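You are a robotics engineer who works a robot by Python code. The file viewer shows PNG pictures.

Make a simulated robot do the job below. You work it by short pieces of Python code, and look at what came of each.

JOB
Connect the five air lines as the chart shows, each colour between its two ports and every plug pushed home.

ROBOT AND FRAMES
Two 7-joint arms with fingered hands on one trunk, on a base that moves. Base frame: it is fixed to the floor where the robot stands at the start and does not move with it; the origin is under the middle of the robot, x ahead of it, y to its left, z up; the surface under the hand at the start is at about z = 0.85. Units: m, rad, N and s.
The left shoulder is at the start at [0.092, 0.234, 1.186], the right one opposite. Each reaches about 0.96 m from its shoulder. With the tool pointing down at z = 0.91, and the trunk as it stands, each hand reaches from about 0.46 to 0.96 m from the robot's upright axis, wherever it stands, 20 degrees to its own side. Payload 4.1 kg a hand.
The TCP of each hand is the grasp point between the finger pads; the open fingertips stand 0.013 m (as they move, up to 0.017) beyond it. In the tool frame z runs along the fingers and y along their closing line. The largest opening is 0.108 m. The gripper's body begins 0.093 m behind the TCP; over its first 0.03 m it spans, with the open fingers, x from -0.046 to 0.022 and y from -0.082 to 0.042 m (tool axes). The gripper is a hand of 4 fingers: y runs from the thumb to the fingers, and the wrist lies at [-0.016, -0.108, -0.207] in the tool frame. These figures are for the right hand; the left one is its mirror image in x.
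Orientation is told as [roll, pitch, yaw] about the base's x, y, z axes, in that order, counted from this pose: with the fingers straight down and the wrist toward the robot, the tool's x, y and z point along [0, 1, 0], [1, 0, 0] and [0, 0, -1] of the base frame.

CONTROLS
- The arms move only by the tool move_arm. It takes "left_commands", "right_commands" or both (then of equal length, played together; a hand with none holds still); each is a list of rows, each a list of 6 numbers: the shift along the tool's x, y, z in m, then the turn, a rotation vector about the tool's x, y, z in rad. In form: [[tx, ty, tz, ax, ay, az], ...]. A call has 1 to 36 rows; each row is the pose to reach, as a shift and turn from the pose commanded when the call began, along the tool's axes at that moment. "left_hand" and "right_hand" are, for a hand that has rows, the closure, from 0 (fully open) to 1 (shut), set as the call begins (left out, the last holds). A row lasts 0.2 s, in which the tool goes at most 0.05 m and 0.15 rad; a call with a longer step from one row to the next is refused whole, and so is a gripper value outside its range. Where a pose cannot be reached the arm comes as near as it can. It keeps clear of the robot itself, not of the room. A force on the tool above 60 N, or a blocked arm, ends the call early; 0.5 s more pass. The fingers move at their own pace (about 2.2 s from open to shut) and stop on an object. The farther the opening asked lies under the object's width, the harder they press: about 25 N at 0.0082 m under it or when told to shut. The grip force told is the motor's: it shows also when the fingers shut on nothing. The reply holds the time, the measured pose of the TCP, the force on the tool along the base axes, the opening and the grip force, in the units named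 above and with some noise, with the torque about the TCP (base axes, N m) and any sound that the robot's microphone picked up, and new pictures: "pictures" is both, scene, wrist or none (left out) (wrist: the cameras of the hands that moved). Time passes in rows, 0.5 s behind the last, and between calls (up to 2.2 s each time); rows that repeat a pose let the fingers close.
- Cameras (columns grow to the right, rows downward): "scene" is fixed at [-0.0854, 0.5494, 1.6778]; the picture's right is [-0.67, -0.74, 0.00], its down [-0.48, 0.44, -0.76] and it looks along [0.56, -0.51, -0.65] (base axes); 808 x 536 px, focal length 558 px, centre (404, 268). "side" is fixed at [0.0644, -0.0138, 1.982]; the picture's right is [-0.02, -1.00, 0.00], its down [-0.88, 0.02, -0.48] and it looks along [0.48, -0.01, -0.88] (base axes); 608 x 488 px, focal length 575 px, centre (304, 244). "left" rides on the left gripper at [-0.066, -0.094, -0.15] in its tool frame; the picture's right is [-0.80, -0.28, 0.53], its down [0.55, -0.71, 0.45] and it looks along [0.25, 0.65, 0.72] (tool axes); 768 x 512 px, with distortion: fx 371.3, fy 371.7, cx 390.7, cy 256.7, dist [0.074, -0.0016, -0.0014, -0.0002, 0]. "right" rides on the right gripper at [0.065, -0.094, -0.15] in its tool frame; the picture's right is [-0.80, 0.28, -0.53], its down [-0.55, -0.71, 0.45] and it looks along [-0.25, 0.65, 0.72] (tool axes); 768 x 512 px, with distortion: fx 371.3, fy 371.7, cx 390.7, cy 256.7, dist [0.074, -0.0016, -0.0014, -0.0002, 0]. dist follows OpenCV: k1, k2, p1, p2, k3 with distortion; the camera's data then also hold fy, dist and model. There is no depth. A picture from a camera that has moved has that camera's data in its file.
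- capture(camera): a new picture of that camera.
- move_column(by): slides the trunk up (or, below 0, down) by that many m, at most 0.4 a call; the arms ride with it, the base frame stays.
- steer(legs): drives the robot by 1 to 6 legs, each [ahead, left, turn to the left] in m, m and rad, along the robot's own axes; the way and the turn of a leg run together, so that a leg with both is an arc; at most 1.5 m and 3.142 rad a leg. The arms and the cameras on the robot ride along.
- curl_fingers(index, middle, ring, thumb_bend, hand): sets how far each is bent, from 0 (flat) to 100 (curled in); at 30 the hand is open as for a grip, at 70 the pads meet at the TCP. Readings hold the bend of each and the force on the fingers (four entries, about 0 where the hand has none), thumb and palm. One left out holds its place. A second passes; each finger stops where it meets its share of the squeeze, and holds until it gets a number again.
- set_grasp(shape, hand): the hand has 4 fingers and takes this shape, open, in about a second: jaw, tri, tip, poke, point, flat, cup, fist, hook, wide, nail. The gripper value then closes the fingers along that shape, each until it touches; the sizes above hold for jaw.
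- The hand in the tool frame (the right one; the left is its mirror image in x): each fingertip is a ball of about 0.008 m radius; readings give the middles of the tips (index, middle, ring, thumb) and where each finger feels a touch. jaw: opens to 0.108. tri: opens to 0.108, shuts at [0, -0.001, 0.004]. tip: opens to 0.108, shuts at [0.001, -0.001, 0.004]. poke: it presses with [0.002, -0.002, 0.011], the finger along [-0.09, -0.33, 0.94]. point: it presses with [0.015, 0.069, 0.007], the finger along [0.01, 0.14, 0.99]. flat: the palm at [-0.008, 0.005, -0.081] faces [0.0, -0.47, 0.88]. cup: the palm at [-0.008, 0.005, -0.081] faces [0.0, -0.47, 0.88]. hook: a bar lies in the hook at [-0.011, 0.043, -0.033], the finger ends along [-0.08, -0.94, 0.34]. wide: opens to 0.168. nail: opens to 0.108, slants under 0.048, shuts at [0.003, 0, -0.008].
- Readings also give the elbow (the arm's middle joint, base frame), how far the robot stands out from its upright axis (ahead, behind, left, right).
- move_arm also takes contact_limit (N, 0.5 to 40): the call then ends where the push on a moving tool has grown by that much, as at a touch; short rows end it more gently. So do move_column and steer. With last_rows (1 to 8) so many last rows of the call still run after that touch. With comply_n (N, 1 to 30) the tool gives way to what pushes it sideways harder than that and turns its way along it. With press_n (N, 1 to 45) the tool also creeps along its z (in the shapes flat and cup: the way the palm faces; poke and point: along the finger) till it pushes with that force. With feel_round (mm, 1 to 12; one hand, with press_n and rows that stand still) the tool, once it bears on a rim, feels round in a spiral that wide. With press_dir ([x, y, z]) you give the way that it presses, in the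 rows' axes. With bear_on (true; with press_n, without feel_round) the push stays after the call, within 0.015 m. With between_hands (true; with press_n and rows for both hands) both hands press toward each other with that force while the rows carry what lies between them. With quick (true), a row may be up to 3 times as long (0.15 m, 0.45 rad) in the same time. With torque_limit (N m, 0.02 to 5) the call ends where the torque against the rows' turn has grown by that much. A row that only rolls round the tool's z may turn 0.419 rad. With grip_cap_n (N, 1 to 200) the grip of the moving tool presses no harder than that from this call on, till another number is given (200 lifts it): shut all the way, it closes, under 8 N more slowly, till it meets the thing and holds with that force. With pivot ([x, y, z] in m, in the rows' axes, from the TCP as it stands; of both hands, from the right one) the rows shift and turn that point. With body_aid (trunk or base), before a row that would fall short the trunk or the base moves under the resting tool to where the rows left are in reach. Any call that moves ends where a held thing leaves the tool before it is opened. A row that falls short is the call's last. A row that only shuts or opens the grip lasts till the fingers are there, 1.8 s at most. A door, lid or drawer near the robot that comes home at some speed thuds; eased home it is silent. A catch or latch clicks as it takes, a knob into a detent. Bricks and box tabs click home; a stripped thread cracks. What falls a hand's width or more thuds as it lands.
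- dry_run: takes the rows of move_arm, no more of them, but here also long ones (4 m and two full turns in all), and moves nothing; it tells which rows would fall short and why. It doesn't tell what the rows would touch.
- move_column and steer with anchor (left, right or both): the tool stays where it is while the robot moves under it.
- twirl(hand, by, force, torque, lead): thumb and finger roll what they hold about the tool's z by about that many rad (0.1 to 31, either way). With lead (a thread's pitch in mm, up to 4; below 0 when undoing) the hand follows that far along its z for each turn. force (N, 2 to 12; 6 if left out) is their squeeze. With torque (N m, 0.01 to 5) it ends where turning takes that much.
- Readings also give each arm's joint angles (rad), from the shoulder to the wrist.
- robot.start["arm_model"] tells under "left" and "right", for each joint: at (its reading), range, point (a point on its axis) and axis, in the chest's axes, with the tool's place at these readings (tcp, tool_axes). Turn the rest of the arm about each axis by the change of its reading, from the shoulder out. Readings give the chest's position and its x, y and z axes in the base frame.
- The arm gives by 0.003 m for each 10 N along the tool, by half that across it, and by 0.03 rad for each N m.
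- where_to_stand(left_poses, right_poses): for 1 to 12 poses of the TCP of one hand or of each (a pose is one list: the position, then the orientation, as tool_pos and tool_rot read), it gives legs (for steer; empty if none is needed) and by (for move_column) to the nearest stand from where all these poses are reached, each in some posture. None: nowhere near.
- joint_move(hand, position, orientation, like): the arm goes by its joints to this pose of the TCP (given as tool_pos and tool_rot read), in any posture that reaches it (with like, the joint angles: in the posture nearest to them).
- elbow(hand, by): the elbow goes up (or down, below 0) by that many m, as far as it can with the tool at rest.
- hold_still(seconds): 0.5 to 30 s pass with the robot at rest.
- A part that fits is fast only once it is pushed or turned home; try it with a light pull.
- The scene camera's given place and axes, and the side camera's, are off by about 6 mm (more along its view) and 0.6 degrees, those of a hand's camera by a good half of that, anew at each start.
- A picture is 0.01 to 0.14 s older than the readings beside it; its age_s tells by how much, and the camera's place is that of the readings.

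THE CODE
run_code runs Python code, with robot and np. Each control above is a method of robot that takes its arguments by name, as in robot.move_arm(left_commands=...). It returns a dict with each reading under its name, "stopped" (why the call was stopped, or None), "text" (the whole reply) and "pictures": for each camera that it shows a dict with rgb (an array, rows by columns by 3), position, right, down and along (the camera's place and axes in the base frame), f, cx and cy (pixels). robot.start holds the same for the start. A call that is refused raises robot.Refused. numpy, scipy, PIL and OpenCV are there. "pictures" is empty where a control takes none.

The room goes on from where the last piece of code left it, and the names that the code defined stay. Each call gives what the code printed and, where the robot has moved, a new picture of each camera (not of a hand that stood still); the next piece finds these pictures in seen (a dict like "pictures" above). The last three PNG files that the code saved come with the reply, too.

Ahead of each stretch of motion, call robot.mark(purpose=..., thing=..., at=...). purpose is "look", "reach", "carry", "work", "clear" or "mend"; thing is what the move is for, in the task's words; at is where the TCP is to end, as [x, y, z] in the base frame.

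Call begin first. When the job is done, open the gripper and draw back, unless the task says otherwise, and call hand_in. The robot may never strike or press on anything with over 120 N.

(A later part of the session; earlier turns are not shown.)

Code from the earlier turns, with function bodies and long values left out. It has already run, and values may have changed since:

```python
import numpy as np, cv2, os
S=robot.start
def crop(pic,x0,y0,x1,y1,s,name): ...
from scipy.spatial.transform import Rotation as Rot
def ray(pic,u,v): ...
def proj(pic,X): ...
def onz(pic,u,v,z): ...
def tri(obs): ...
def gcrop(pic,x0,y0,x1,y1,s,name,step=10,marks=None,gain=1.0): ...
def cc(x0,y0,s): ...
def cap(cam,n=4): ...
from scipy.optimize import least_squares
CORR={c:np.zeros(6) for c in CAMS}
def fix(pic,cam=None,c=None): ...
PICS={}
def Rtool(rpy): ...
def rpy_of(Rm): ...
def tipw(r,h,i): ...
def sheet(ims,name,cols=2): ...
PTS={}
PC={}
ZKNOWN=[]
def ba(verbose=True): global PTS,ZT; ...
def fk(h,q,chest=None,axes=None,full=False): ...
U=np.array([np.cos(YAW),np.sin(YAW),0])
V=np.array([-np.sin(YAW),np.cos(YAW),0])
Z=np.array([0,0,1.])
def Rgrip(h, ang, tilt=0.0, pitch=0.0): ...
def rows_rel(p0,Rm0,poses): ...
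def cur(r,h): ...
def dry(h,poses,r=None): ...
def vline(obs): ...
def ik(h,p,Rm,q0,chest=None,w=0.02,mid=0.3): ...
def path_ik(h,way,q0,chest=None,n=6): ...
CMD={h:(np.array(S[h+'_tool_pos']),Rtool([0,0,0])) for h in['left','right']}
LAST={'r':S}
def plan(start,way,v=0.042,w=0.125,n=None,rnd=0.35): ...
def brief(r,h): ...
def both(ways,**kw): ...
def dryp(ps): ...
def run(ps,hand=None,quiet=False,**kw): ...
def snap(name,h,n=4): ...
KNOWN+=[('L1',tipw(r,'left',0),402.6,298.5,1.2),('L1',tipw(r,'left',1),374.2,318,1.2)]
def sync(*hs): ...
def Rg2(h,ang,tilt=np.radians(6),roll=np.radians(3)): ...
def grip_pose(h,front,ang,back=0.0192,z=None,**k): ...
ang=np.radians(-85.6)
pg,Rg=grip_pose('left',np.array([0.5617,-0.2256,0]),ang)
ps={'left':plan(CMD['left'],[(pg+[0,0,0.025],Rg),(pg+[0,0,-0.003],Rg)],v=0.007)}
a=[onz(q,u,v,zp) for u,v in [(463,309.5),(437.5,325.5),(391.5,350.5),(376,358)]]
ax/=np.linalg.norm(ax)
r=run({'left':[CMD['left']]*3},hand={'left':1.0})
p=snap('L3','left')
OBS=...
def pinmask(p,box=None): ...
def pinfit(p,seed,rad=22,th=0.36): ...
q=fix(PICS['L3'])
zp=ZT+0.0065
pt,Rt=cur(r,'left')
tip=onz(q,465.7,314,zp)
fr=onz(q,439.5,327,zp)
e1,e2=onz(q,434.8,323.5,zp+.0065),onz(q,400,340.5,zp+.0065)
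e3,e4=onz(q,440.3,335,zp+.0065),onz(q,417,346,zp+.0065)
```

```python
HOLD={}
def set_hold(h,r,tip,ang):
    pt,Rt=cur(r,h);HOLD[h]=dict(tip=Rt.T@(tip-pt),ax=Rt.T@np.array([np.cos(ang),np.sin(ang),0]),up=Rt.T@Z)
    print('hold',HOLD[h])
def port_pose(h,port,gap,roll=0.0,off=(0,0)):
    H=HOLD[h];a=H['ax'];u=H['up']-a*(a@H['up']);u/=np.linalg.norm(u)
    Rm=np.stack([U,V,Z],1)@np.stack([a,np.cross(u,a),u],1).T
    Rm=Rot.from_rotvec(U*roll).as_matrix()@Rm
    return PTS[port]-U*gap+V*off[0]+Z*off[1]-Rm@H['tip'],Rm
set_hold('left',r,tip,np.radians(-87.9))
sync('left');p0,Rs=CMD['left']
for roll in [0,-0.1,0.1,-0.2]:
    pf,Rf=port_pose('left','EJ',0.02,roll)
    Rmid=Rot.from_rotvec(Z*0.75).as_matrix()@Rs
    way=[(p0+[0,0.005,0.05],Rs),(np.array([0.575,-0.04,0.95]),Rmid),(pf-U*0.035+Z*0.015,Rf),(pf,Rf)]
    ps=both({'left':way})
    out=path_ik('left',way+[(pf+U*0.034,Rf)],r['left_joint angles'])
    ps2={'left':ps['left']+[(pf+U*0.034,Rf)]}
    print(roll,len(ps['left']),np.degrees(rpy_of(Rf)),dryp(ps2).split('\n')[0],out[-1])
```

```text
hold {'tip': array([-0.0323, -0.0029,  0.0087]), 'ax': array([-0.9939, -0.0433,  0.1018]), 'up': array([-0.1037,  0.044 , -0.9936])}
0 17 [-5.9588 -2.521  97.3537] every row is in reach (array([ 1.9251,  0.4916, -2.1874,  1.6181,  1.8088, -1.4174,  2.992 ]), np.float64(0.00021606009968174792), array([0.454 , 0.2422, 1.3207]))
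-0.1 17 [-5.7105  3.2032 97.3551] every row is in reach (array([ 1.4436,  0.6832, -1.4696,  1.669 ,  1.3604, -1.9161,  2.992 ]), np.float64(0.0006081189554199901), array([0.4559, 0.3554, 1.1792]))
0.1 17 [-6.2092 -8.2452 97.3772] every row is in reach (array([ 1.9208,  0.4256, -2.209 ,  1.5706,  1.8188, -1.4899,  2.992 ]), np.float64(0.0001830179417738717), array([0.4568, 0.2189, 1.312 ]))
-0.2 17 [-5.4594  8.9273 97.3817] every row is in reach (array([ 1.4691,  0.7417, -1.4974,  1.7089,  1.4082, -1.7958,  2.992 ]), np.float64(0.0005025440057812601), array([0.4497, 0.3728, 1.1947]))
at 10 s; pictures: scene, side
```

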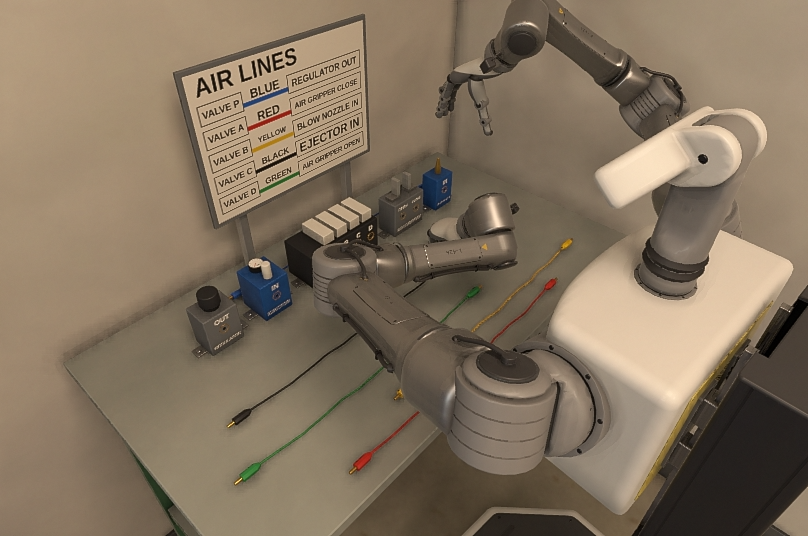

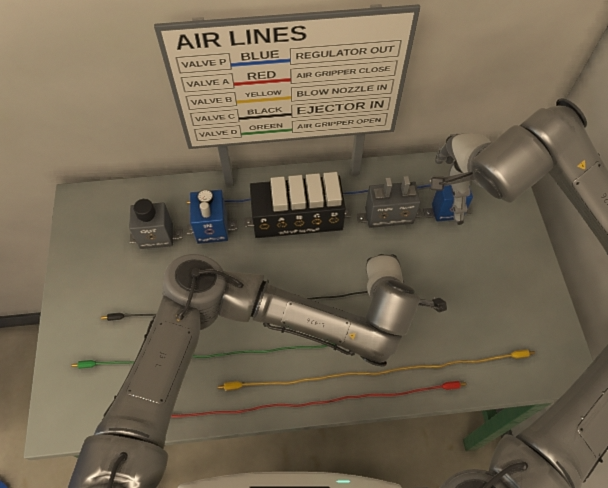

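```python
def scan(h,p,Rm,q0,zs):
    out=[];q=np.array(q0,float)
    for z in zs:
        def f(q):
            a,b,pts=fk(h,q,full=True)
            return np.r_[(a-p)*30,Rot.from_matrix(b@Rm.T).as_rotvec()*10,(pts[3][2]-z)*10]
        s=least_squares(f,q);q=s.x;out.append((z,q.round(2),round(s.cost,4)))
    return out
for roll in [0.1,0,-0.1,-0.2]:
    pf,Rf=port_pose('left','EJ',-0.01,roll)
    print(roll)
    for o in scan('left',pf,Rf,[1.44,.68,-1.47,1.67,1.36,-1.9,2.99],[1.15,1.2,1.25,1.3,1.33,1.36]): print('  ',o)
```

```text
0.1
   (1.15, array([ 1.4 ,  0.57, -1.44,  1.59,  1.26, -2.13,  2.98]), np.float64(0.0))
   (1.2, array([ 1.55,  0.58, -1.65,  1.6 ,  1.42, -1.97,  3.03]), np.float64(0.0))
   (1.25, array([ 1.7 ,  0.55, -1.87,  1.6 ,  1.57, -1.79,  3.04]), np.float64(0.0))
   (1.3, array([ 1.87,  0.47, -2.12,  1.59,  1.75, -1.57,  3.02]), np.float64(0.0))
   (1.33, array([ 2.  ,  0.36, -2.33,  1.58,  1.92, -1.38,  2.97]), np.float64(0.0))
   (1.36, array([ 2.12,  0.17, -2.59,  1.55,  2.19, -1.15,  2.84]), np.float64(0.0088))
0
   (1.15, array([ 1.38,  0.62, -1.39,  1.64,  1.27, -2.07,  2.98]), np.float64(0.0))
   (1.2, array([ 1.52,  0.64, -1.6 ,  1.65,  1.42, -1.92,  3.02]), np.float64(0.0))
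   (1.25, array([ 1.68,  0.62, -1.81,  1.65,  1.56, -1.74,  3.04]), np.float64(0.0))
   (1.3, array([ 1.85,  0.55, -2.06,  1.64,  1.71, -1.53,  3.03]), np.float64(0.0))
   (1.33, array([ 1.96,  0.47, -2.24,  1.63,  1.85, -1.37,  2.99]), np.float64(0.0))
   (1.36, array([ 2.14,  0.21, -2.6 ,  1.59,  2.22, -1.05,  2.81]), np.float64(0.0))
-0.1
   (1.15, array([ 1.36,  0.67, -1.35,  1.68,  1.28, -2.01,  2.98]), np.float64(0.0))
   (1.2, array([ 1.5 ,  0.69, -1.55,  1.69,  1.42, -1.85,  3.02]), np.float64(0.0))
   (1.25, array([ 1.66,  0.68, -1.77,  1.69,  1.55, -1.68,  3.03]), np.float64(0.0))
   (1.3, array([ 1.83,  0.63, -2.01,  1.69,  1.69, -1.48,  3.02]), np.float64(0.0))
   (1.33, array([ 1.93,  0.56, -2.18,  1.68,  1.8 , -1.34,  3.  ]), np.float64(0.0))
   (1.36, array([ 2.06,  0.43, -2.39,  1.66,  1.99, -1.14,  2.93]), np.float64(0.0))
-0.2
   (1.15, array([ 1.34,  0.72, -1.31,  1.72,  1.3 , -1.94,  2.97]), np.float64(0.0))
   (1.2, array([ 1.48,  0.75, -1.52,  1.73,  1.42, -1.78,  3.01]), np.float64(0.0))
   (1.25, array([ 1.64,  0.74, -1.74,  1.73,  1.54, -1.61,  3.02]), np.float64(0.0))
   (1.3, array([ 1.81,  0.69, -1.98,  1.72,  1.67, -1.42,  3.01]), np.float64(0.0))
   (1.33, array([ 1.91,  0.63, -2.13,  1.72,  1.78, -1.28,  2.99]), np.float64(0.0))
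   (1.36, array([ 2.03,  0.53, -2.32,  1.7 ,  1.92, -1.11,  2.94]), np.float64(0.0))
at 10 s; pictures: none, as the robot has not moved
```

```python
def scan(h,p,Rm,q0,zs,dz=0,dxy=(0,0)):
    out=[];q=np.array(q0,float);ch=np.array(S['chest position'])+[dxy[0],dxy[1],dz]
    for z in zs:
        def f(q):
            a,b,pts=fk(h,q,chest=ch,full=True)
            return np.r_[(a-p)*30,Rot.from_matrix(b@Rm.T).as_rotvec()*10,(pts[3][2]-z)*10]
        s=least_squares(f,q);q=s.x;out.append((round(z,2),q.round(2).tolist(),round(s.cost,4)))
    return out
for port in ['EJ','REG']:
  pf,Rf=port_pose('left',port,-0.01,-0.1)
  for dz in [-0.1,0,0.1,0.2]:
    print(port,dz)
    for o in scan('left',pf,Rf,[1.44,.68,-1.47,1.67,1.36,-1.9,2.99],np.array([1.15,1.2,1.25,1.3,1.35])+dz*0.55,dz): print('  ',o)
```

```text
EJ -0.1
   (np.float64(1.1), [1.46, 0.71, -1.22, 1.7, 1.39, -2.16, 2.95], np.float64(0.0))
   (np.float64(1.14), [1.6, 0.75, -1.43, 1.71, 1.51, -2.0, 2.97], np.float64(0.0))
   (np.float64(1.2), [1.76, 0.75, -1.65, 1.71, 1.63, -1.83, 2.97], np.float64(0.0))
   (np.float64(1.25), [1.92, 0.72, -1.89, 1.7, 1.76, -1.64, 2.95], np.float64(0.0))
   (np.float64(1.3), [2.11, 0.61, -2.17, 1.69, 1.94, -1.41, 2.88], np.float64(0.0))
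EJ 0
   (np.float64(1.15), [1.36, 0.67, -1.35, 1.68, 1.28, -2.01, 2.98], np.float64(0.0))
   (np.float64(1.2), [1.5, 0.69, -1.55, 1.69, 1.42, -1.85, 3.02], np.float64(0.0))
   (np.float64(1.25), [1.66, 0.68, -1.77, 1.69, 1.55, -1.68, 3.03], np.float64(0.0))
   (np.float64(1.3), [1.83, 0.63, -2.01, 1.69, 1.69, -1.48, 3.02], np.float64(0.0))
   (np.float64(1.35), [2.01, 0.48, -2.31, 1.67, 1.91, -1.22, 2.96], np.float64(0.0))
EJ 0.1
   (np.float64(1.2), [1.27, 0.6, -1.48, 1.58, 1.19, -1.85, 2.99], np.float64(0.0))
   (np.float64(1.25), [1.42, 0.61, -1.7, 1.59, 1.34, -1.69, 3.04], np.float64(0.0))
   (np.float64(1.3), [1.58, 0.57, -1.93, 1.59, 1.49, -1.5, 3.07], np.float64(0.0))
   (np.float64(1.36), [1.76, 0.47, -2.2, 1.59, 1.69, -1.27, 3.07], np.float64(0.0))
   (np.float64(1.4), [1.98, 0.17, -2.64, 1.55, 2.15, -0.87, 2.9], np.float64(0.0035))
EJ 0.2
   (np.float64(1.26), [1.2, 0.49, -1.63, 1.39, 1.12, -1.67, 2.98], np.float64(0.0))
   (np.float64(1.31), [1.36, 0.48, -1.88, 1.41, 1.32, -1.49, 3.05], np.float64(0.0))
   (np.float64(1.36), [1.53, 0.4, -2.16, 1.41, 1.54, -1.26, 3.08], np.float64(0.0))
   (np.float64(1.41), [1.76, 0.09, -2.68, 1.37, 2.09, -0.84, 2.95], np.float64(0.0009))
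   (np.float64(1.46), [1.78, 0.1, -2.68, 1.41, 2.08, -0.82, 2.97], np.float64(0.126))
REG -0.1
   (np.float64(1.1), [1.36, 0.97, -1.19, 1.83, 1.31, -2.11, 2.79], np.float64(0.0))
   (np.float64(1.14), [1.52, 1.02, -1.42, 1.84, 1.42, -1.95, 2.82], np.float64(0.0))
   (np.float64(1.2), [1.7, 1.02, -1.68, 1.84, 1.52, -1.79, 2.84], np.float64(0.0))
   (np.float64(1.25), [1.89, 0.98, -1.95, 1.84, 1.63, -1.61, 2.84], np.float64(0.0))
   (np.float64(1.3), [2.08, 0.88, -2.23, 1.83, 1.76, -1.39, 2.81], np.float64(0.0))
REG 0
   (np.float64(1.15), [1.25, 0.93, -1.3, 1.81, 1.19, -1.96, 2.83], np.float64(0.0))
   (np.float64(1.2), [1.41, 0.96, -1.53, 1.82, 1.3, -1.81, 2.88], np.float64(0.0))
   (np.float64(1.25), [1.59, 0.95, -1.78, 1.82, 1.41, -1.65, 2.92], np.float64(0.0))
   (np.float64(1.3), [1.77, 0.9, -2.04, 1.82, 1.53, -1.46, 2.93], np.float64(0.0))
   (np.float64(1.35), [1.96, 0.78, -2.34, 1.81, 1.68, -1.22, 2.93], np.float64(0.0))
REG 0.1
   (np.float64(1.2), [1.16, 0.85, -1.42, 1.71, 1.08, -1.81, 2.86], np.float64(0.0))
   (np.float64(1.25), [1.32, 0.87, -1.66, 1.72, 1.21, -1.65, 2.93], np.float64(0.0))
   (np.float64(1.3), [1.5, 0.84, -1.92, 1.73, 1.33, -1.48, 2.98], np.float64(0.0))
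   (np.float64(1.36), [1.68, 0.76, -2.2, 1.73, 1.48, -1.26, 3.02], np.float64(0.0))
   (np.float64(1.4), [1.89, 0.54, -2.58, 1.72, 1.73, -0.92, 3.0], np.float64(0.0))
REG 0.2
   (np.float64(1.26), [1.08, 0.75, -1.55, 1.53, 1.0, -1.63, 2.87], np.float64(0.0))
   (np.float64(1.31), [1.26, 0.74, -1.82, 1.55, 1.16, -1.47, 2.96], np.float64(0.0))
   (np.float64(1.36), [1.44, 0.68, -2.12, 1.56, 1.33, -1.26, 3.03], np.float64(0.0))
   (np.float64(1.41), [1.64, 0.5, -2.5, 1.55, 1.59, -0.94, 3.07], np.float64(0.0))
   (np.float64(1.46), [1.75, 0.3, -2.77, 1.56, 1.84, -0.69, 3.03], np.float64(0.0574))
at 10 s; pictures: none, as the robot has not moved
```

```python
pf,Rf=port_pose('left','EJ',0.02,-0.1)
robot.mark(purpose='carry',thing='black air line plug to EJECTOR IN',at=pf.tolist())
way=[(p0+[0,0.005,0.05],Rs),(np.array([0.575,-0.04,0.95]),Rot.from_rotvec(Z*0.75).as_matrix()@Rs),(pf-U*0.035+Z*0.015,Rf),(pf,Rf)]
r=run(both({'left':way},v=0.035,w=0.11))
p=snap('L4','left');q=fix(p);pt,Rt=cur(r,'left')
print(pinfit(p,(452,319)))
gcrop(p,380,220,580,380,7,'a.png',20,gain=1.8,marks=[proj(q,PTS['EJ']),proj(q,pt+Rt@HOLD['left']['tip'])])
```

```text
left t 13.4 pos [ 0.5733 -0.0435  0.9442] rpy [-6.5 -2.2 46.7] err mm [0. 0. 0.] rot err [0. 0. 0.] F [-0.2, -0.2, 0.7] T [0.03, -0.01, -0.02] w 0.0 g 14.5
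   q [2.145, 0.314, -2.051, 2.005, 1.464, -1.257, 2.89] elbow [0.4161, 0.1515, 1.3824] ff [0.1, 0.0, 0.1, 0.0, 0.0, 0.1]
   tips [[-0.0105, 0.0059, 0.0049], [0.0091, 0.0039, 0.004], [0.0269, -0.0085, -0.0598], [-0.0013, -0.0058, 0.0024]] stopped: stopped in row 11 (left hand): the held thing left the tool; the commanded pose is now the measured one
    ["left joints allow a turn about the tool's z of: [6.283, -0.349]", 'heard: thud', 'stopped in row 11 (left hand): the held thing left the tool; the commanded pose is now the measured one']
Traceback (most recent call last):
  File "code20", line 7, in <module>
    print(pinfit(p,(452,319)))
          ~~~~~~^^^^^^^^^^^^^
  File "code16", line 12, in pinfit
    k=1+np.argmax(st[1:,4]);mm=(lab==k).astype(np.uint8)
        ~~~~~~~~~^^^^^^^^^^
ValueError: attempt to get argmax of an empty sequence
at 13 s; pictures: scene, left, side
```

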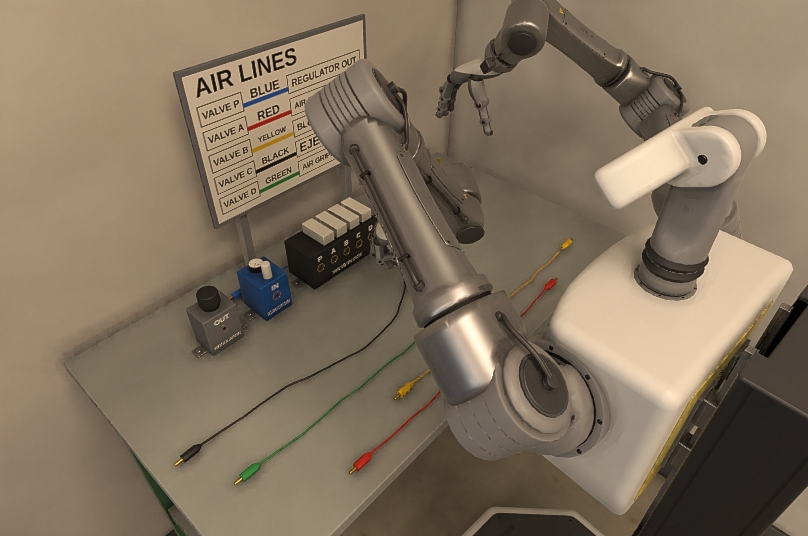

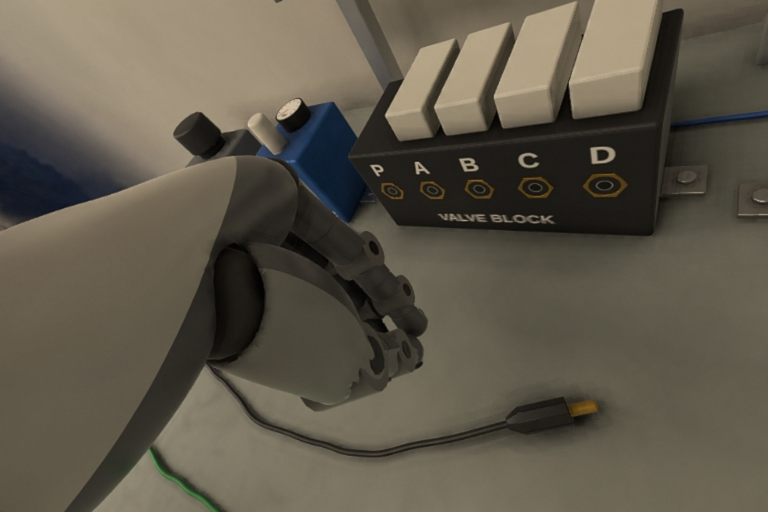

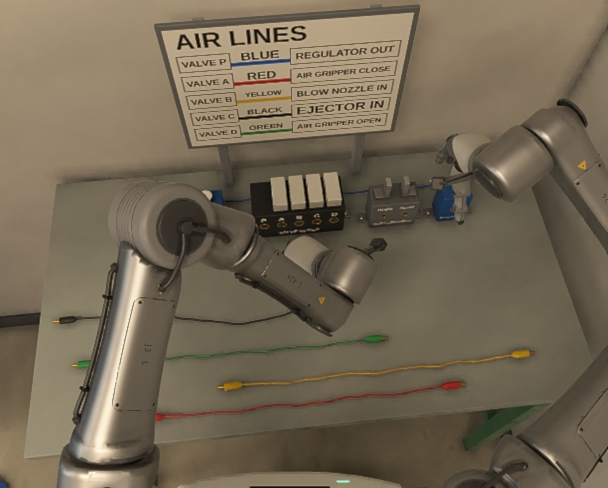

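```python
p=PICS['L4'];q=fix(p)
ims=[gcrop(p,370,165,510,215,11,None,10,gain=2,marks=[proj(q,PTS[n]) for n in 'PAB']),gcrop(p,500,165,640,215,11,None,10,gain=2,marks=[proj(q,PTS[n]) for n in 'CD'])]
sheet(ims,'a.png',1)
ims=[gcrop(p,480,380,620,450,11,None,10,gain=2),gcrop(p,630,160,768,240,10,None,10,gain=2,marks=[proj(q,PTS['vb_fr_bot'])])]
sheet(ims,'b.png',1)
sd,_=cap('side',3);qs=fix(sd)
print(onz(qs,52,321,.859),onz(qs,76,319,.859))
gcrop(p,340,240,460,400,7,'c.png',10,gain=2.5,marks=[proj(q,tipw(r,'left',i)) for i in (0,1,3)])
```

```text
[0.5027 0.4939 0.859 ] [0.5061 0.445  0.859 ]
at 13 s; pictures: a.png, b.png, c.png
```

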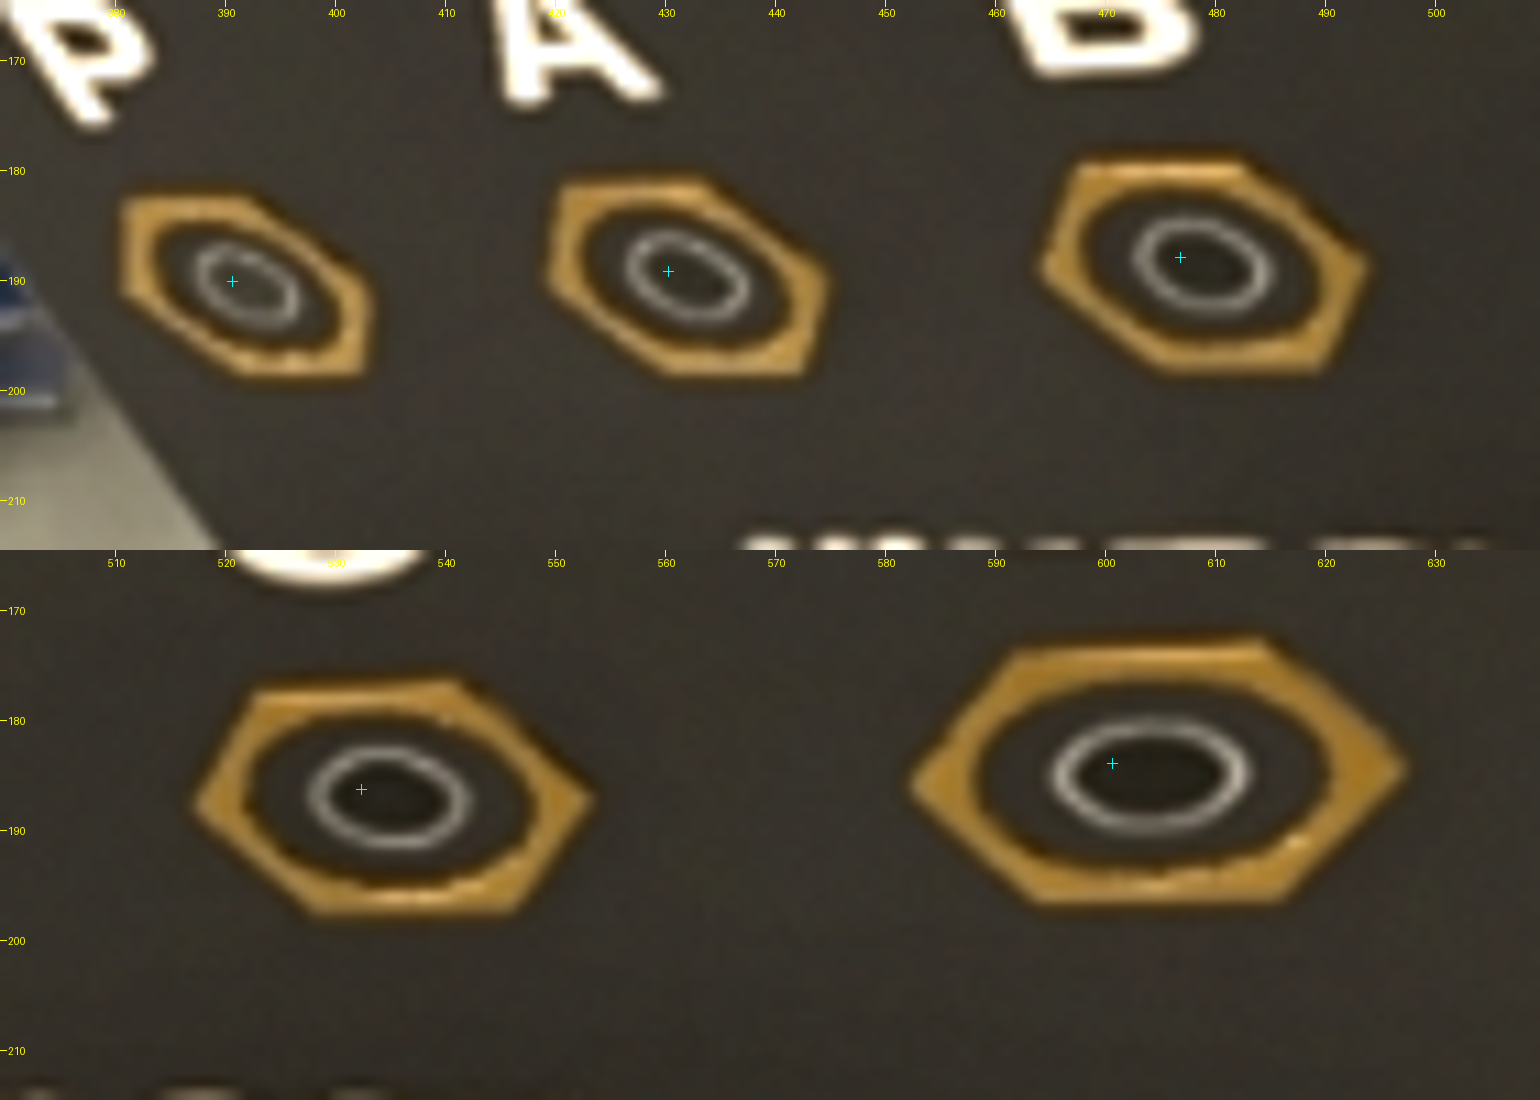

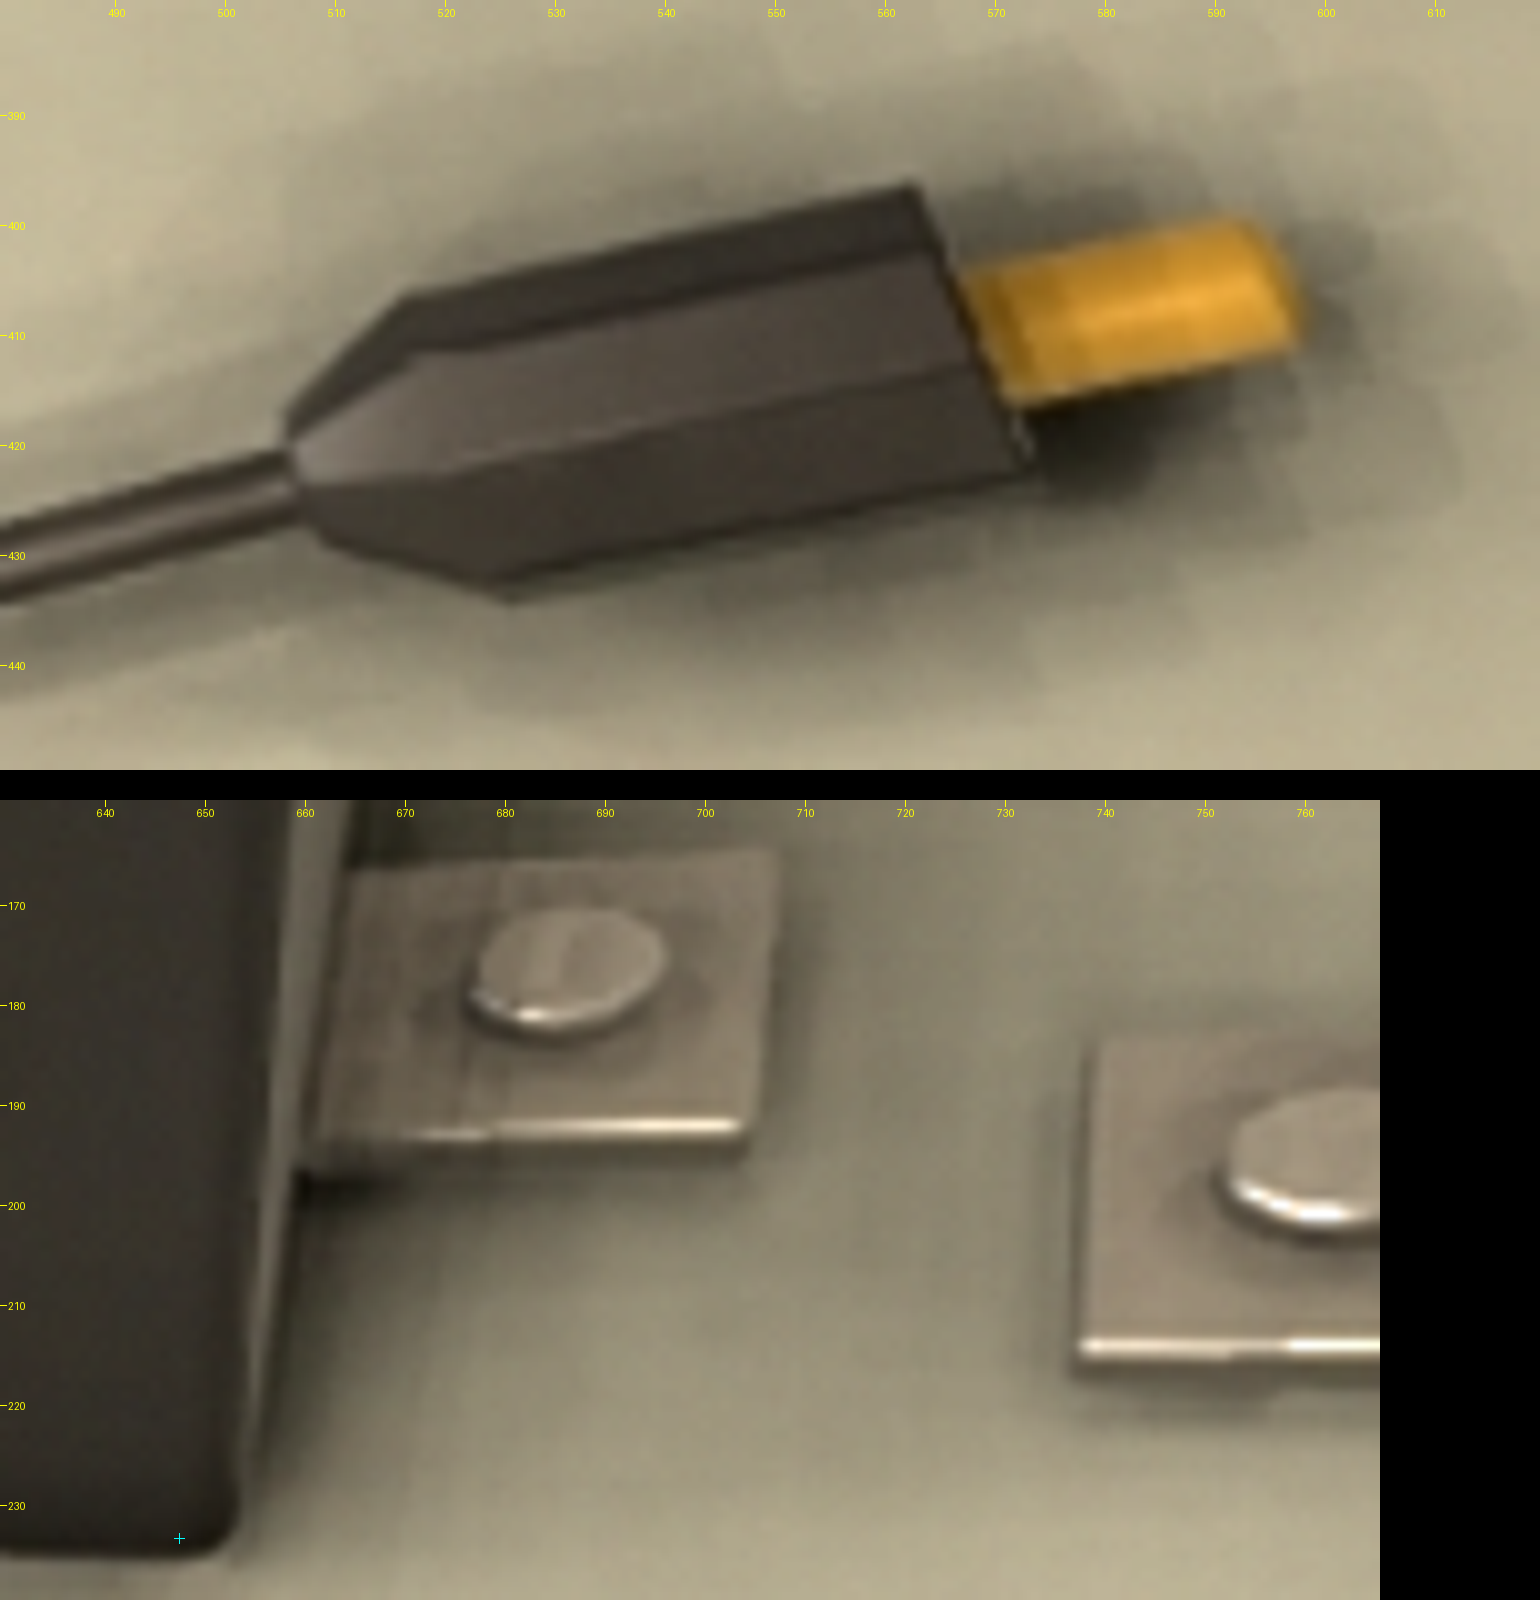

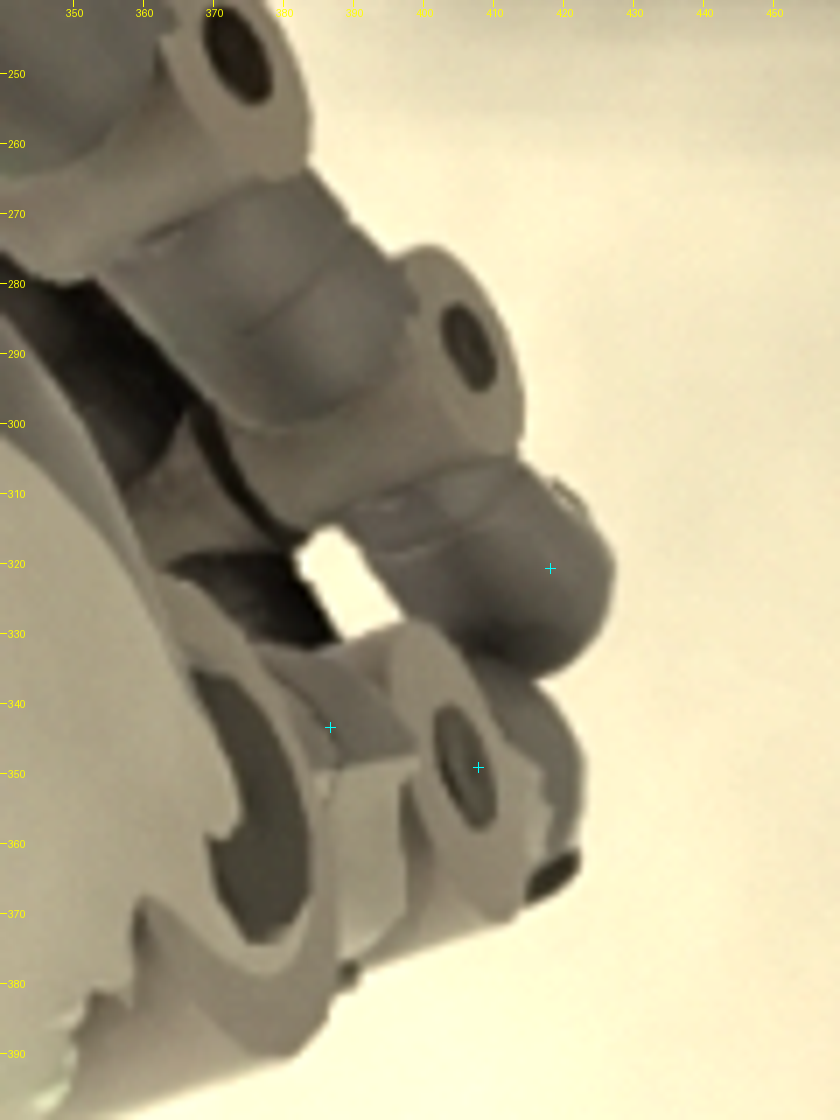

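```python
OBS+=[('L4',n,u,v,.4) for n,u,v in [('P',392,190.5),('A',431.9,189.6),('B',478.8,188.5),('C',534.8,187),('D',604,185)]]+[('L4','vb_fr_bot',652.5,235,1.)]
ZKNOWN.clear()
KNOWN=[(a,b,c,d,(2.2 if a in('left0','right0','L1') else e)) for a,b,c,d,e in KNOWN]
ba()
print({k:(v*1000).round(2) for k,v in PC.items()})
print(PTS['blackR_front'],PTS['blackR_tip'],[ (n,PTS[n][2].round(4)) for n in PTS if n.endswith('_bot')])
def fq(n): return fix(PICS[n],c=CORR[PICS[n]['cam']]+PC.get(n,0))
q=fq('L4');zp=ZT+0.0065
a=[onz(q,u,v,zp) for u,v in [(596,404.8),(568,409.6),(521,420),(507,423)]]
print(a,np.linalg.norm(a[0]-a[1]),np.linalg.norm(a[2]-a[1]),np.degrees(np.arctan2(*(a[0]-a[3])[1::-1])))
ax=(a[0]-a[3])/np.linalg.norm(a[0]-a[3])
def halfw(q,uv,c,ax):
    o,d=ray(q,*uv);n=np.cross(d,ax);return (c-o)@n/np.linalg.norm(n)
print([halfw(q,uv,a[1],ax) for uv in [(562.5,396.3),(573,422.7),(516.5,406.5),(526,434.3),(580,401),(583,414.5),(490,424.3),(490,431.5)]])
```

```text
cost 27.981447345968483 344 zt 0.852
scene [ 4.3 -8.1 -8.3 -1.3 10.8 -1.2]
side [ 2.7 -2.2  3.  -5.5  2.1  0.5]
left [-2.3 -1.8  6.2  6.2 -4.5 -0.9]
right [ 6.   2.7 -0.2 -3.   0.1  1. ]
P [0.6967 0.0552 0.9021] [0.9 0.8 1.2]
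A [0.6998 0.0173 0.9021] [0.8 0.8 1.2]
B [ 0.7029 -0.0206  0.9021] [0.8 0.7 1.2]
C [ 0.706  -0.0585  0.9021] [0.8 0.7 1.2]
D [ 0.7091 -0.0964  0.9021] [0.8 0.7 1.2]
OPEN [ 0.7186 -0.2053  0.9024] [1.  0.6 1.1]
CLOSE [ 0.7226 -0.2529  0.9024] [1.1 0.6 1.2]
NOZ [ 0.732  -0.3631  0.9025] [1.6 1.  1.6]
EJ [0.6874 0.1736 0.9015] [1.4 1.  2.2]
REG [0.6774 0.2979 0.9014] [1.5 1.3 2.1]
[('left0', 'known', array([-0.4,  2.1])), ('right0', 'known', array([ 2. , -0.2]))]
{'left0': array([ 0.04,  0.09,  0.1 , -0.34,  0.03, -0.16]), 'right0': array([-0.04,  0.03,  0.01, -0.12, -0.2 ,  0.04]), 'L1': array([-0.06,  0.05,  0.01, -0.03,  0.02,  0.17]), 'L2': array([ 0.3 , -0.33, -0.21,  1.02,  0.57,  0.27]), 'L3': array([-0., -0., -0.,  0., -0.,  0.]), 'L4': array([-0.16, -0.15,  0.15,  0.22, -0.51, -0.29])}
[ 0.5626 -0.2251  0.8575] [ 0.5636 -0.2396  0.8588] [('ej_fl_bot', np.float64(0.8521)), ('ej_fr_bot', np.float64(0.8519)), ('gr_fl_bot', np.float64(0.852)), ('nz_fl_bot', np.float64(0.8518)), ('vb_fl_bot', np.float64(0.8522)), ('vb_fr_bot', np.float64(0.8519))]
[array([ 0.5961, -0.1149,  0.8585]), array([ 0.5883, -0.1034,  0.8585]), array([ 0.5733, -0.0828,  0.8585]), array([ 0.5686, -0.0763,  0.8585])] 0.013899784186508354 0.025479077934172024 -54.604290701170626
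[np.float64(0.006769188617394962), np.float64(-0.006397406049302487), np.float64(0.006704237034441299), np.float64(-0.0075480779144219716), np.float64(0.0028418069718449956), np.float64(-0.0035804498702529035), np.float64(0.0007928343733534653), np.float64(-0.0027359479118523548)]
at 13 s; pictures: none, as the robot has not moved
```

```python
ang=np.radians(-54.6);av=np.array([np.cos(ang),np.sin(ang),0])
pinch=a[1]-av*0.018
robot.mark(purpose='mend',thing='black air line, right plug',at=[float(pinch[0]),float(pinch[1]),0.86])
r=robot.set_grasp(shape='nail',hand='left');LAST['r']=r;print(r['left_fingertips'],r['left_width'],r['left_bend'])
sync('left')
Rg=Rgrip('left',ang,0.0)
ph=np.array([pinch[0],pinch[1],0.882])-av*0.003
r=run({'left':plan(CMD['left'],[(ph,Rg)],v=0.012)},hand={'left':0.78})
print(r['left_bend'])
p=snap('L5','left');q=fix(p)
gcrop(p,320,240,540,420,6,'a.png',20,gain=2.2,marks=[proj(q,tipw(r,'left',i)) for i in (0,3)])
```

```text
[[-0.0019, 0.0575, 0.0043], [0.0104, -0.0057, -0.0488], [0.0269, -0.0085, -0.0598], [0.0071, -0.0568, 0.0025]] 0.1003 [33.0, 92.0, 95.0, 31.0]
left t 16.4 pos [ 0.5749 -0.0852  0.8804] rpy [ 0.   0.1 35.5] err mm [-1.2  1.  -1.6] rot err [-0.03  0.05  0.12] F [-0.3, 0.2, -0.6] T [0.02, -0.04, 0.0] w 0.0242 g 0.0
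   q [1.979, 0.204, -2.016, 1.838, 1.379, -1.276, 2.665] elbow [0.4438, 0.1303, 1.3122] ff [0.0, 0.1, 0.0, 0.0, 0.0, 0.0]
   tips [[-0.0013, 0.0194, -0.0079], [0.0092, -0.0043, -0.0507], [0.0269, -0.0085, -0.0598], [0.0002, -0.02, -0.0081]] stopped: None
    ["left joints allow a turn about the tool's z of: [5.411, -1.047]"]
[70.0, 93.0, 95.0, 30.0]
at 16 s; pictures: scene, left, side, a.png
```

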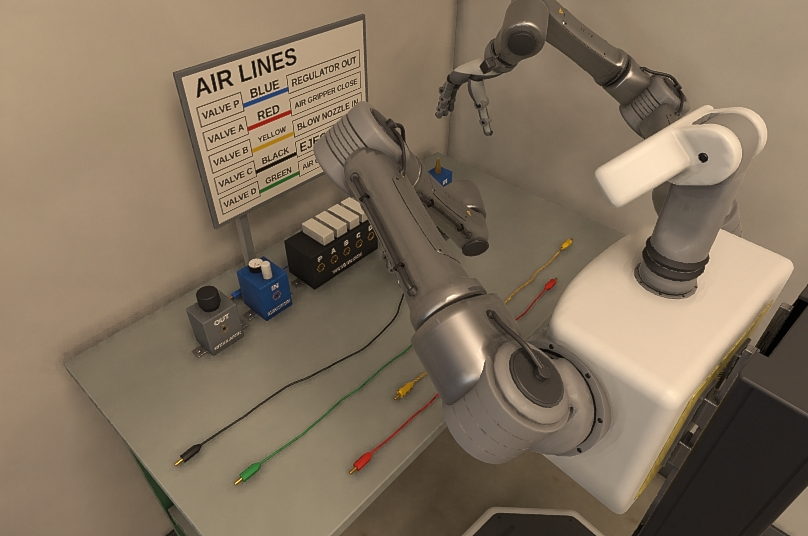

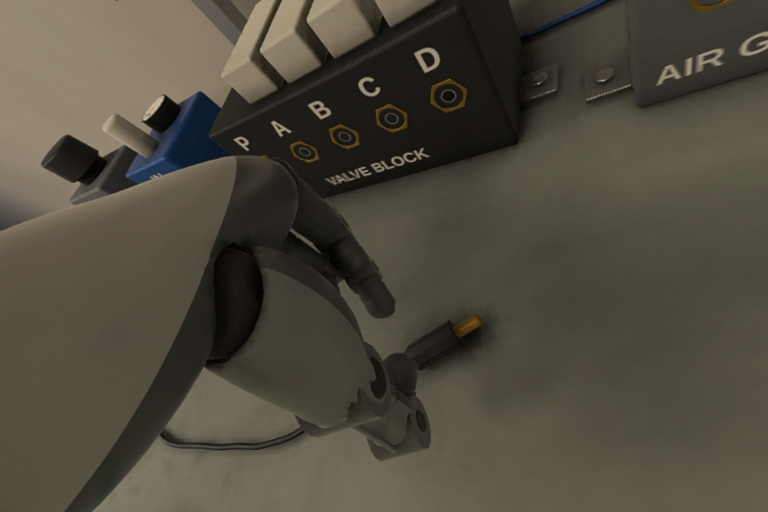

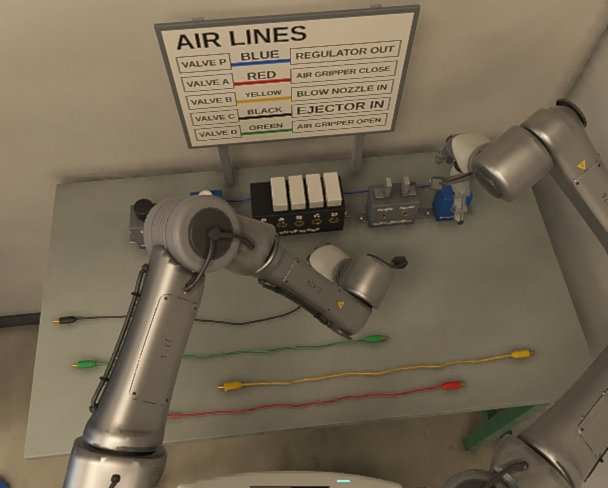

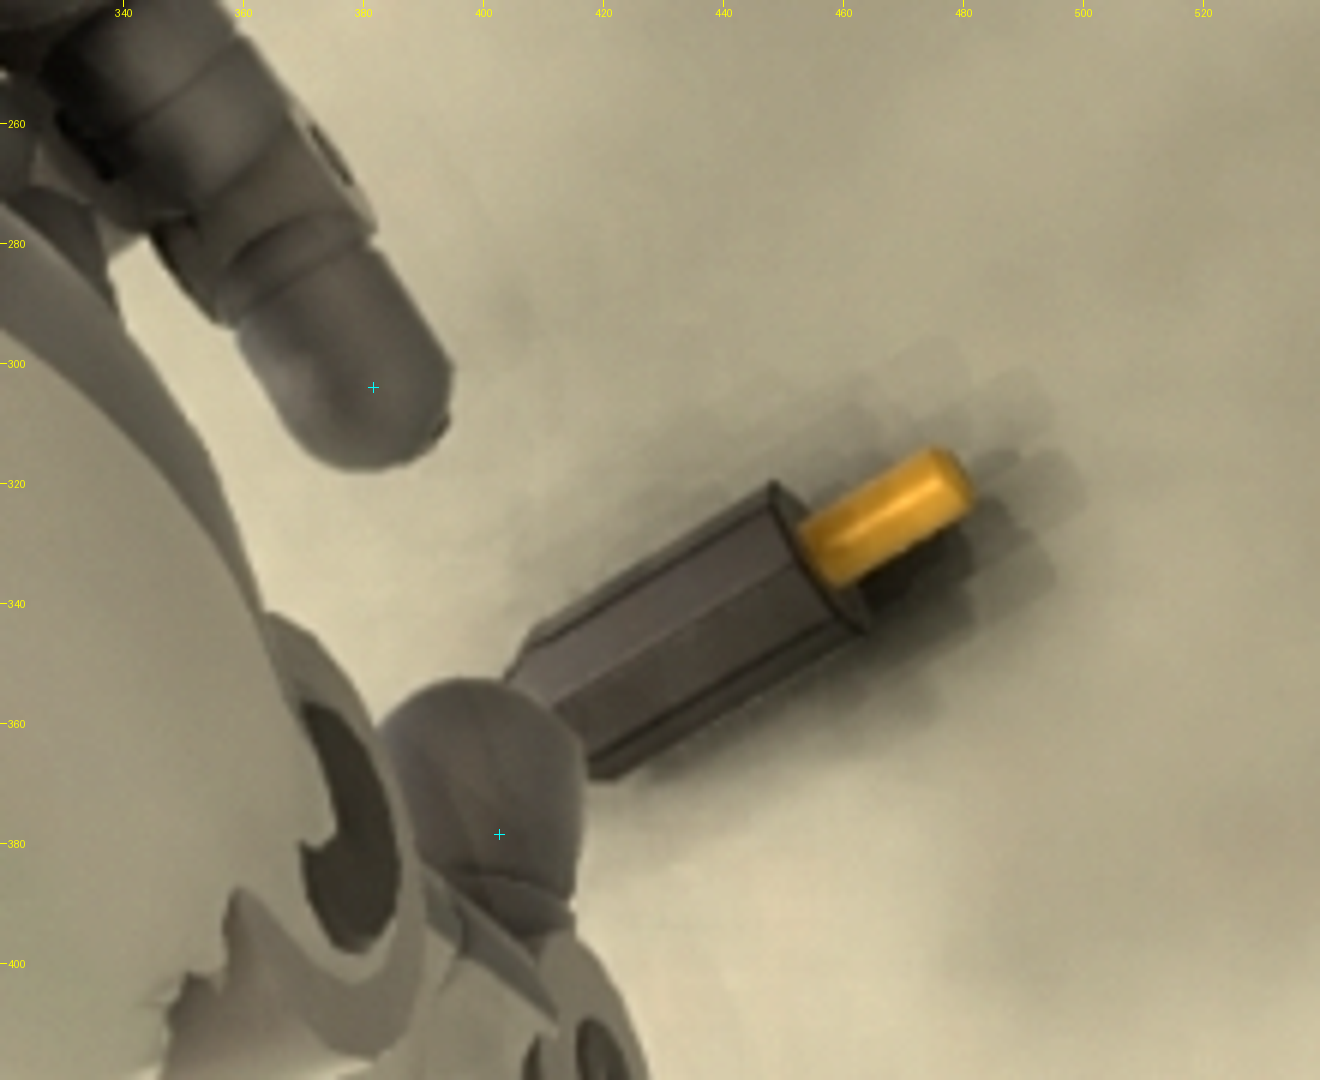

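```python
def hexfit(p,seed,rad=26):
    a=p['rgb'].astype(float);y=(a[...,0]-a[...,2])
    x0=max(0,int(seed[0]-rad));y0=max(0,int(seed[1]-rad));s=4
    w=cv2.resize(y[y0:y0+2*rad,x0:x0+2*rad],None,fx=s,fy=s,interpolation=cv2.INTER_LINEAR)
    bg=np.median(w);th=bg+0.45*(np.percentile(w,99)-bg)
    m=(w>th).astype(np.uint8);m2=cv2.morphologyEx(m,cv2.MORPH_CLOSE,np.ones((9,9),np.uint8))
    n,lab,st,ce=cv2.connectedComponentsWithStats(m2)
    c0=(np.array(seed)-[x0,y0]+.5)*s-.5
    k=1+np.argmin([np.linalg.norm(ce[i]-c0)+(1e3 if st[i,4]<200 else 0) for i in range(1,n)])
    M=cv2.moments(cv2.convexHull(cv2.findNonZero(((lab==k)&(m>0)).astype(np.uint8))))
    return np.array([x0+(M['m10']/M['m00']+.5)/s-.5,y0+(M['m01']/M['m00']+.5)/s-.5])
for n in 'PABCD': print(n,hexfit(PICS['L4'],proj(fq('L4'),PTS[n])))
for n in 'ABCD':
    pr=proj(fq('L5'),PTS[n]);c=hexfit(PICS['L5'],pr);print(n,pr,c);OBS.append(('L5',n,*c,.4))
OBS+=[('L4','k2_front',568,409.6,1.),('L5','k2_front',455.8,333,.8),('L4','k2_tipp',596,404.8,1.2),('L5','k2_tipp',479,319,1.)]
ba();print(PTS['k2_front'],PTS['k2_tipp'],PTS['blackR_front'])
q=fq('L5');pt,Rt=cur(r,'left')
for zp in (0.857,0.8585):
    b=[onz(q,u,v,zp) for u,v in [(479,319),(455.8,333),(413.5,357)]];print(zp,b,np.degrees(np.arctan2(*(b[0]-b[2])[1::-1])),Rt.T@(b[1]-pt))
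```

```text
P [391.7775 190.4658]
A [431.8886 189.6727]
B [478.7715 188.481 ]
C [535.045  186.9682]
D [604.555  184.6755]
A [306.4374 152.296 ] [304.0684 151.3293]
B [346.5614 137.2638] [343.9542 136.1168]
C [393.8486 119.2144] [391.0216 117.758 ]
D [451.015   96.9633] [447.9717  95.0796]
cost 31.398051275568015 366 zt 0.8527
scene [ 4.  -8.3 -6.5 -1.  11.  -0.6]
side [ 2.8 -2.2  4.1 -5.3  2.1  0.9]
left [-2.2 -1.6  6.2  7.3 -4.4 -0.8]
right [ 6.2  2.9 -1.2 -2.2  0.4  1.3]
P [0.6963 0.055  0.9033] [0.8 0.8 1.1]
A [0.6994 0.0171 0.9033] [0.8 0.8 1.1]
B [ 0.7025 -0.0207  0.9033] [0.8 0.7 1.1]
C [ 0.7055 -0.0584  0.9034] [0.8 0.7 1.1]
D [ 0.7086 -0.0962  0.9034] [0.8 0.7 1.1]
OPEN [ 0.7187 -0.2053  0.9026] [1.  0.6 1.1]
CLOSE [ 0.7227 -0.2529  0.9026] [1.1 0.6 1.1]
NOZ [ 0.7321 -0.3632  0.9026] [1.6 1.  1.6]
EJ [0.6873 0.1732 0.9023] [1.4 1.  2.2]
REG [0.6774 0.2973 0.9022] [1.5 1.3 2. ]
[('left0', 'known', array([-0.5,  2.2])), ('right0', 'known', array([ 1.6, -0.1]))]
[ 0.5886 -0.1027  0.8573] [ 0.5962 -0.1145  0.8589] [ 0.5624 -0.2251  0.8579]
0.857 [array([ 0.5968, -0.1137,  0.857 ]), array([ 0.5887, -0.1025,  0.857 ]), array([ 0.5738, -0.0807,  0.857 ])] -55.11147222734189 [-0.0221  0.0012  0.0234]
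0.8585 [array([ 0.5963, -0.1143,  0.8585]), array([ 0.5882, -0.1032,  0.8585]), array([ 0.5735, -0.0817,  0.8585])] -55.11147222734197 [-0.0224  0.0004  0.0219]
at 16 s; pictures: none, as the robot has not moved
```

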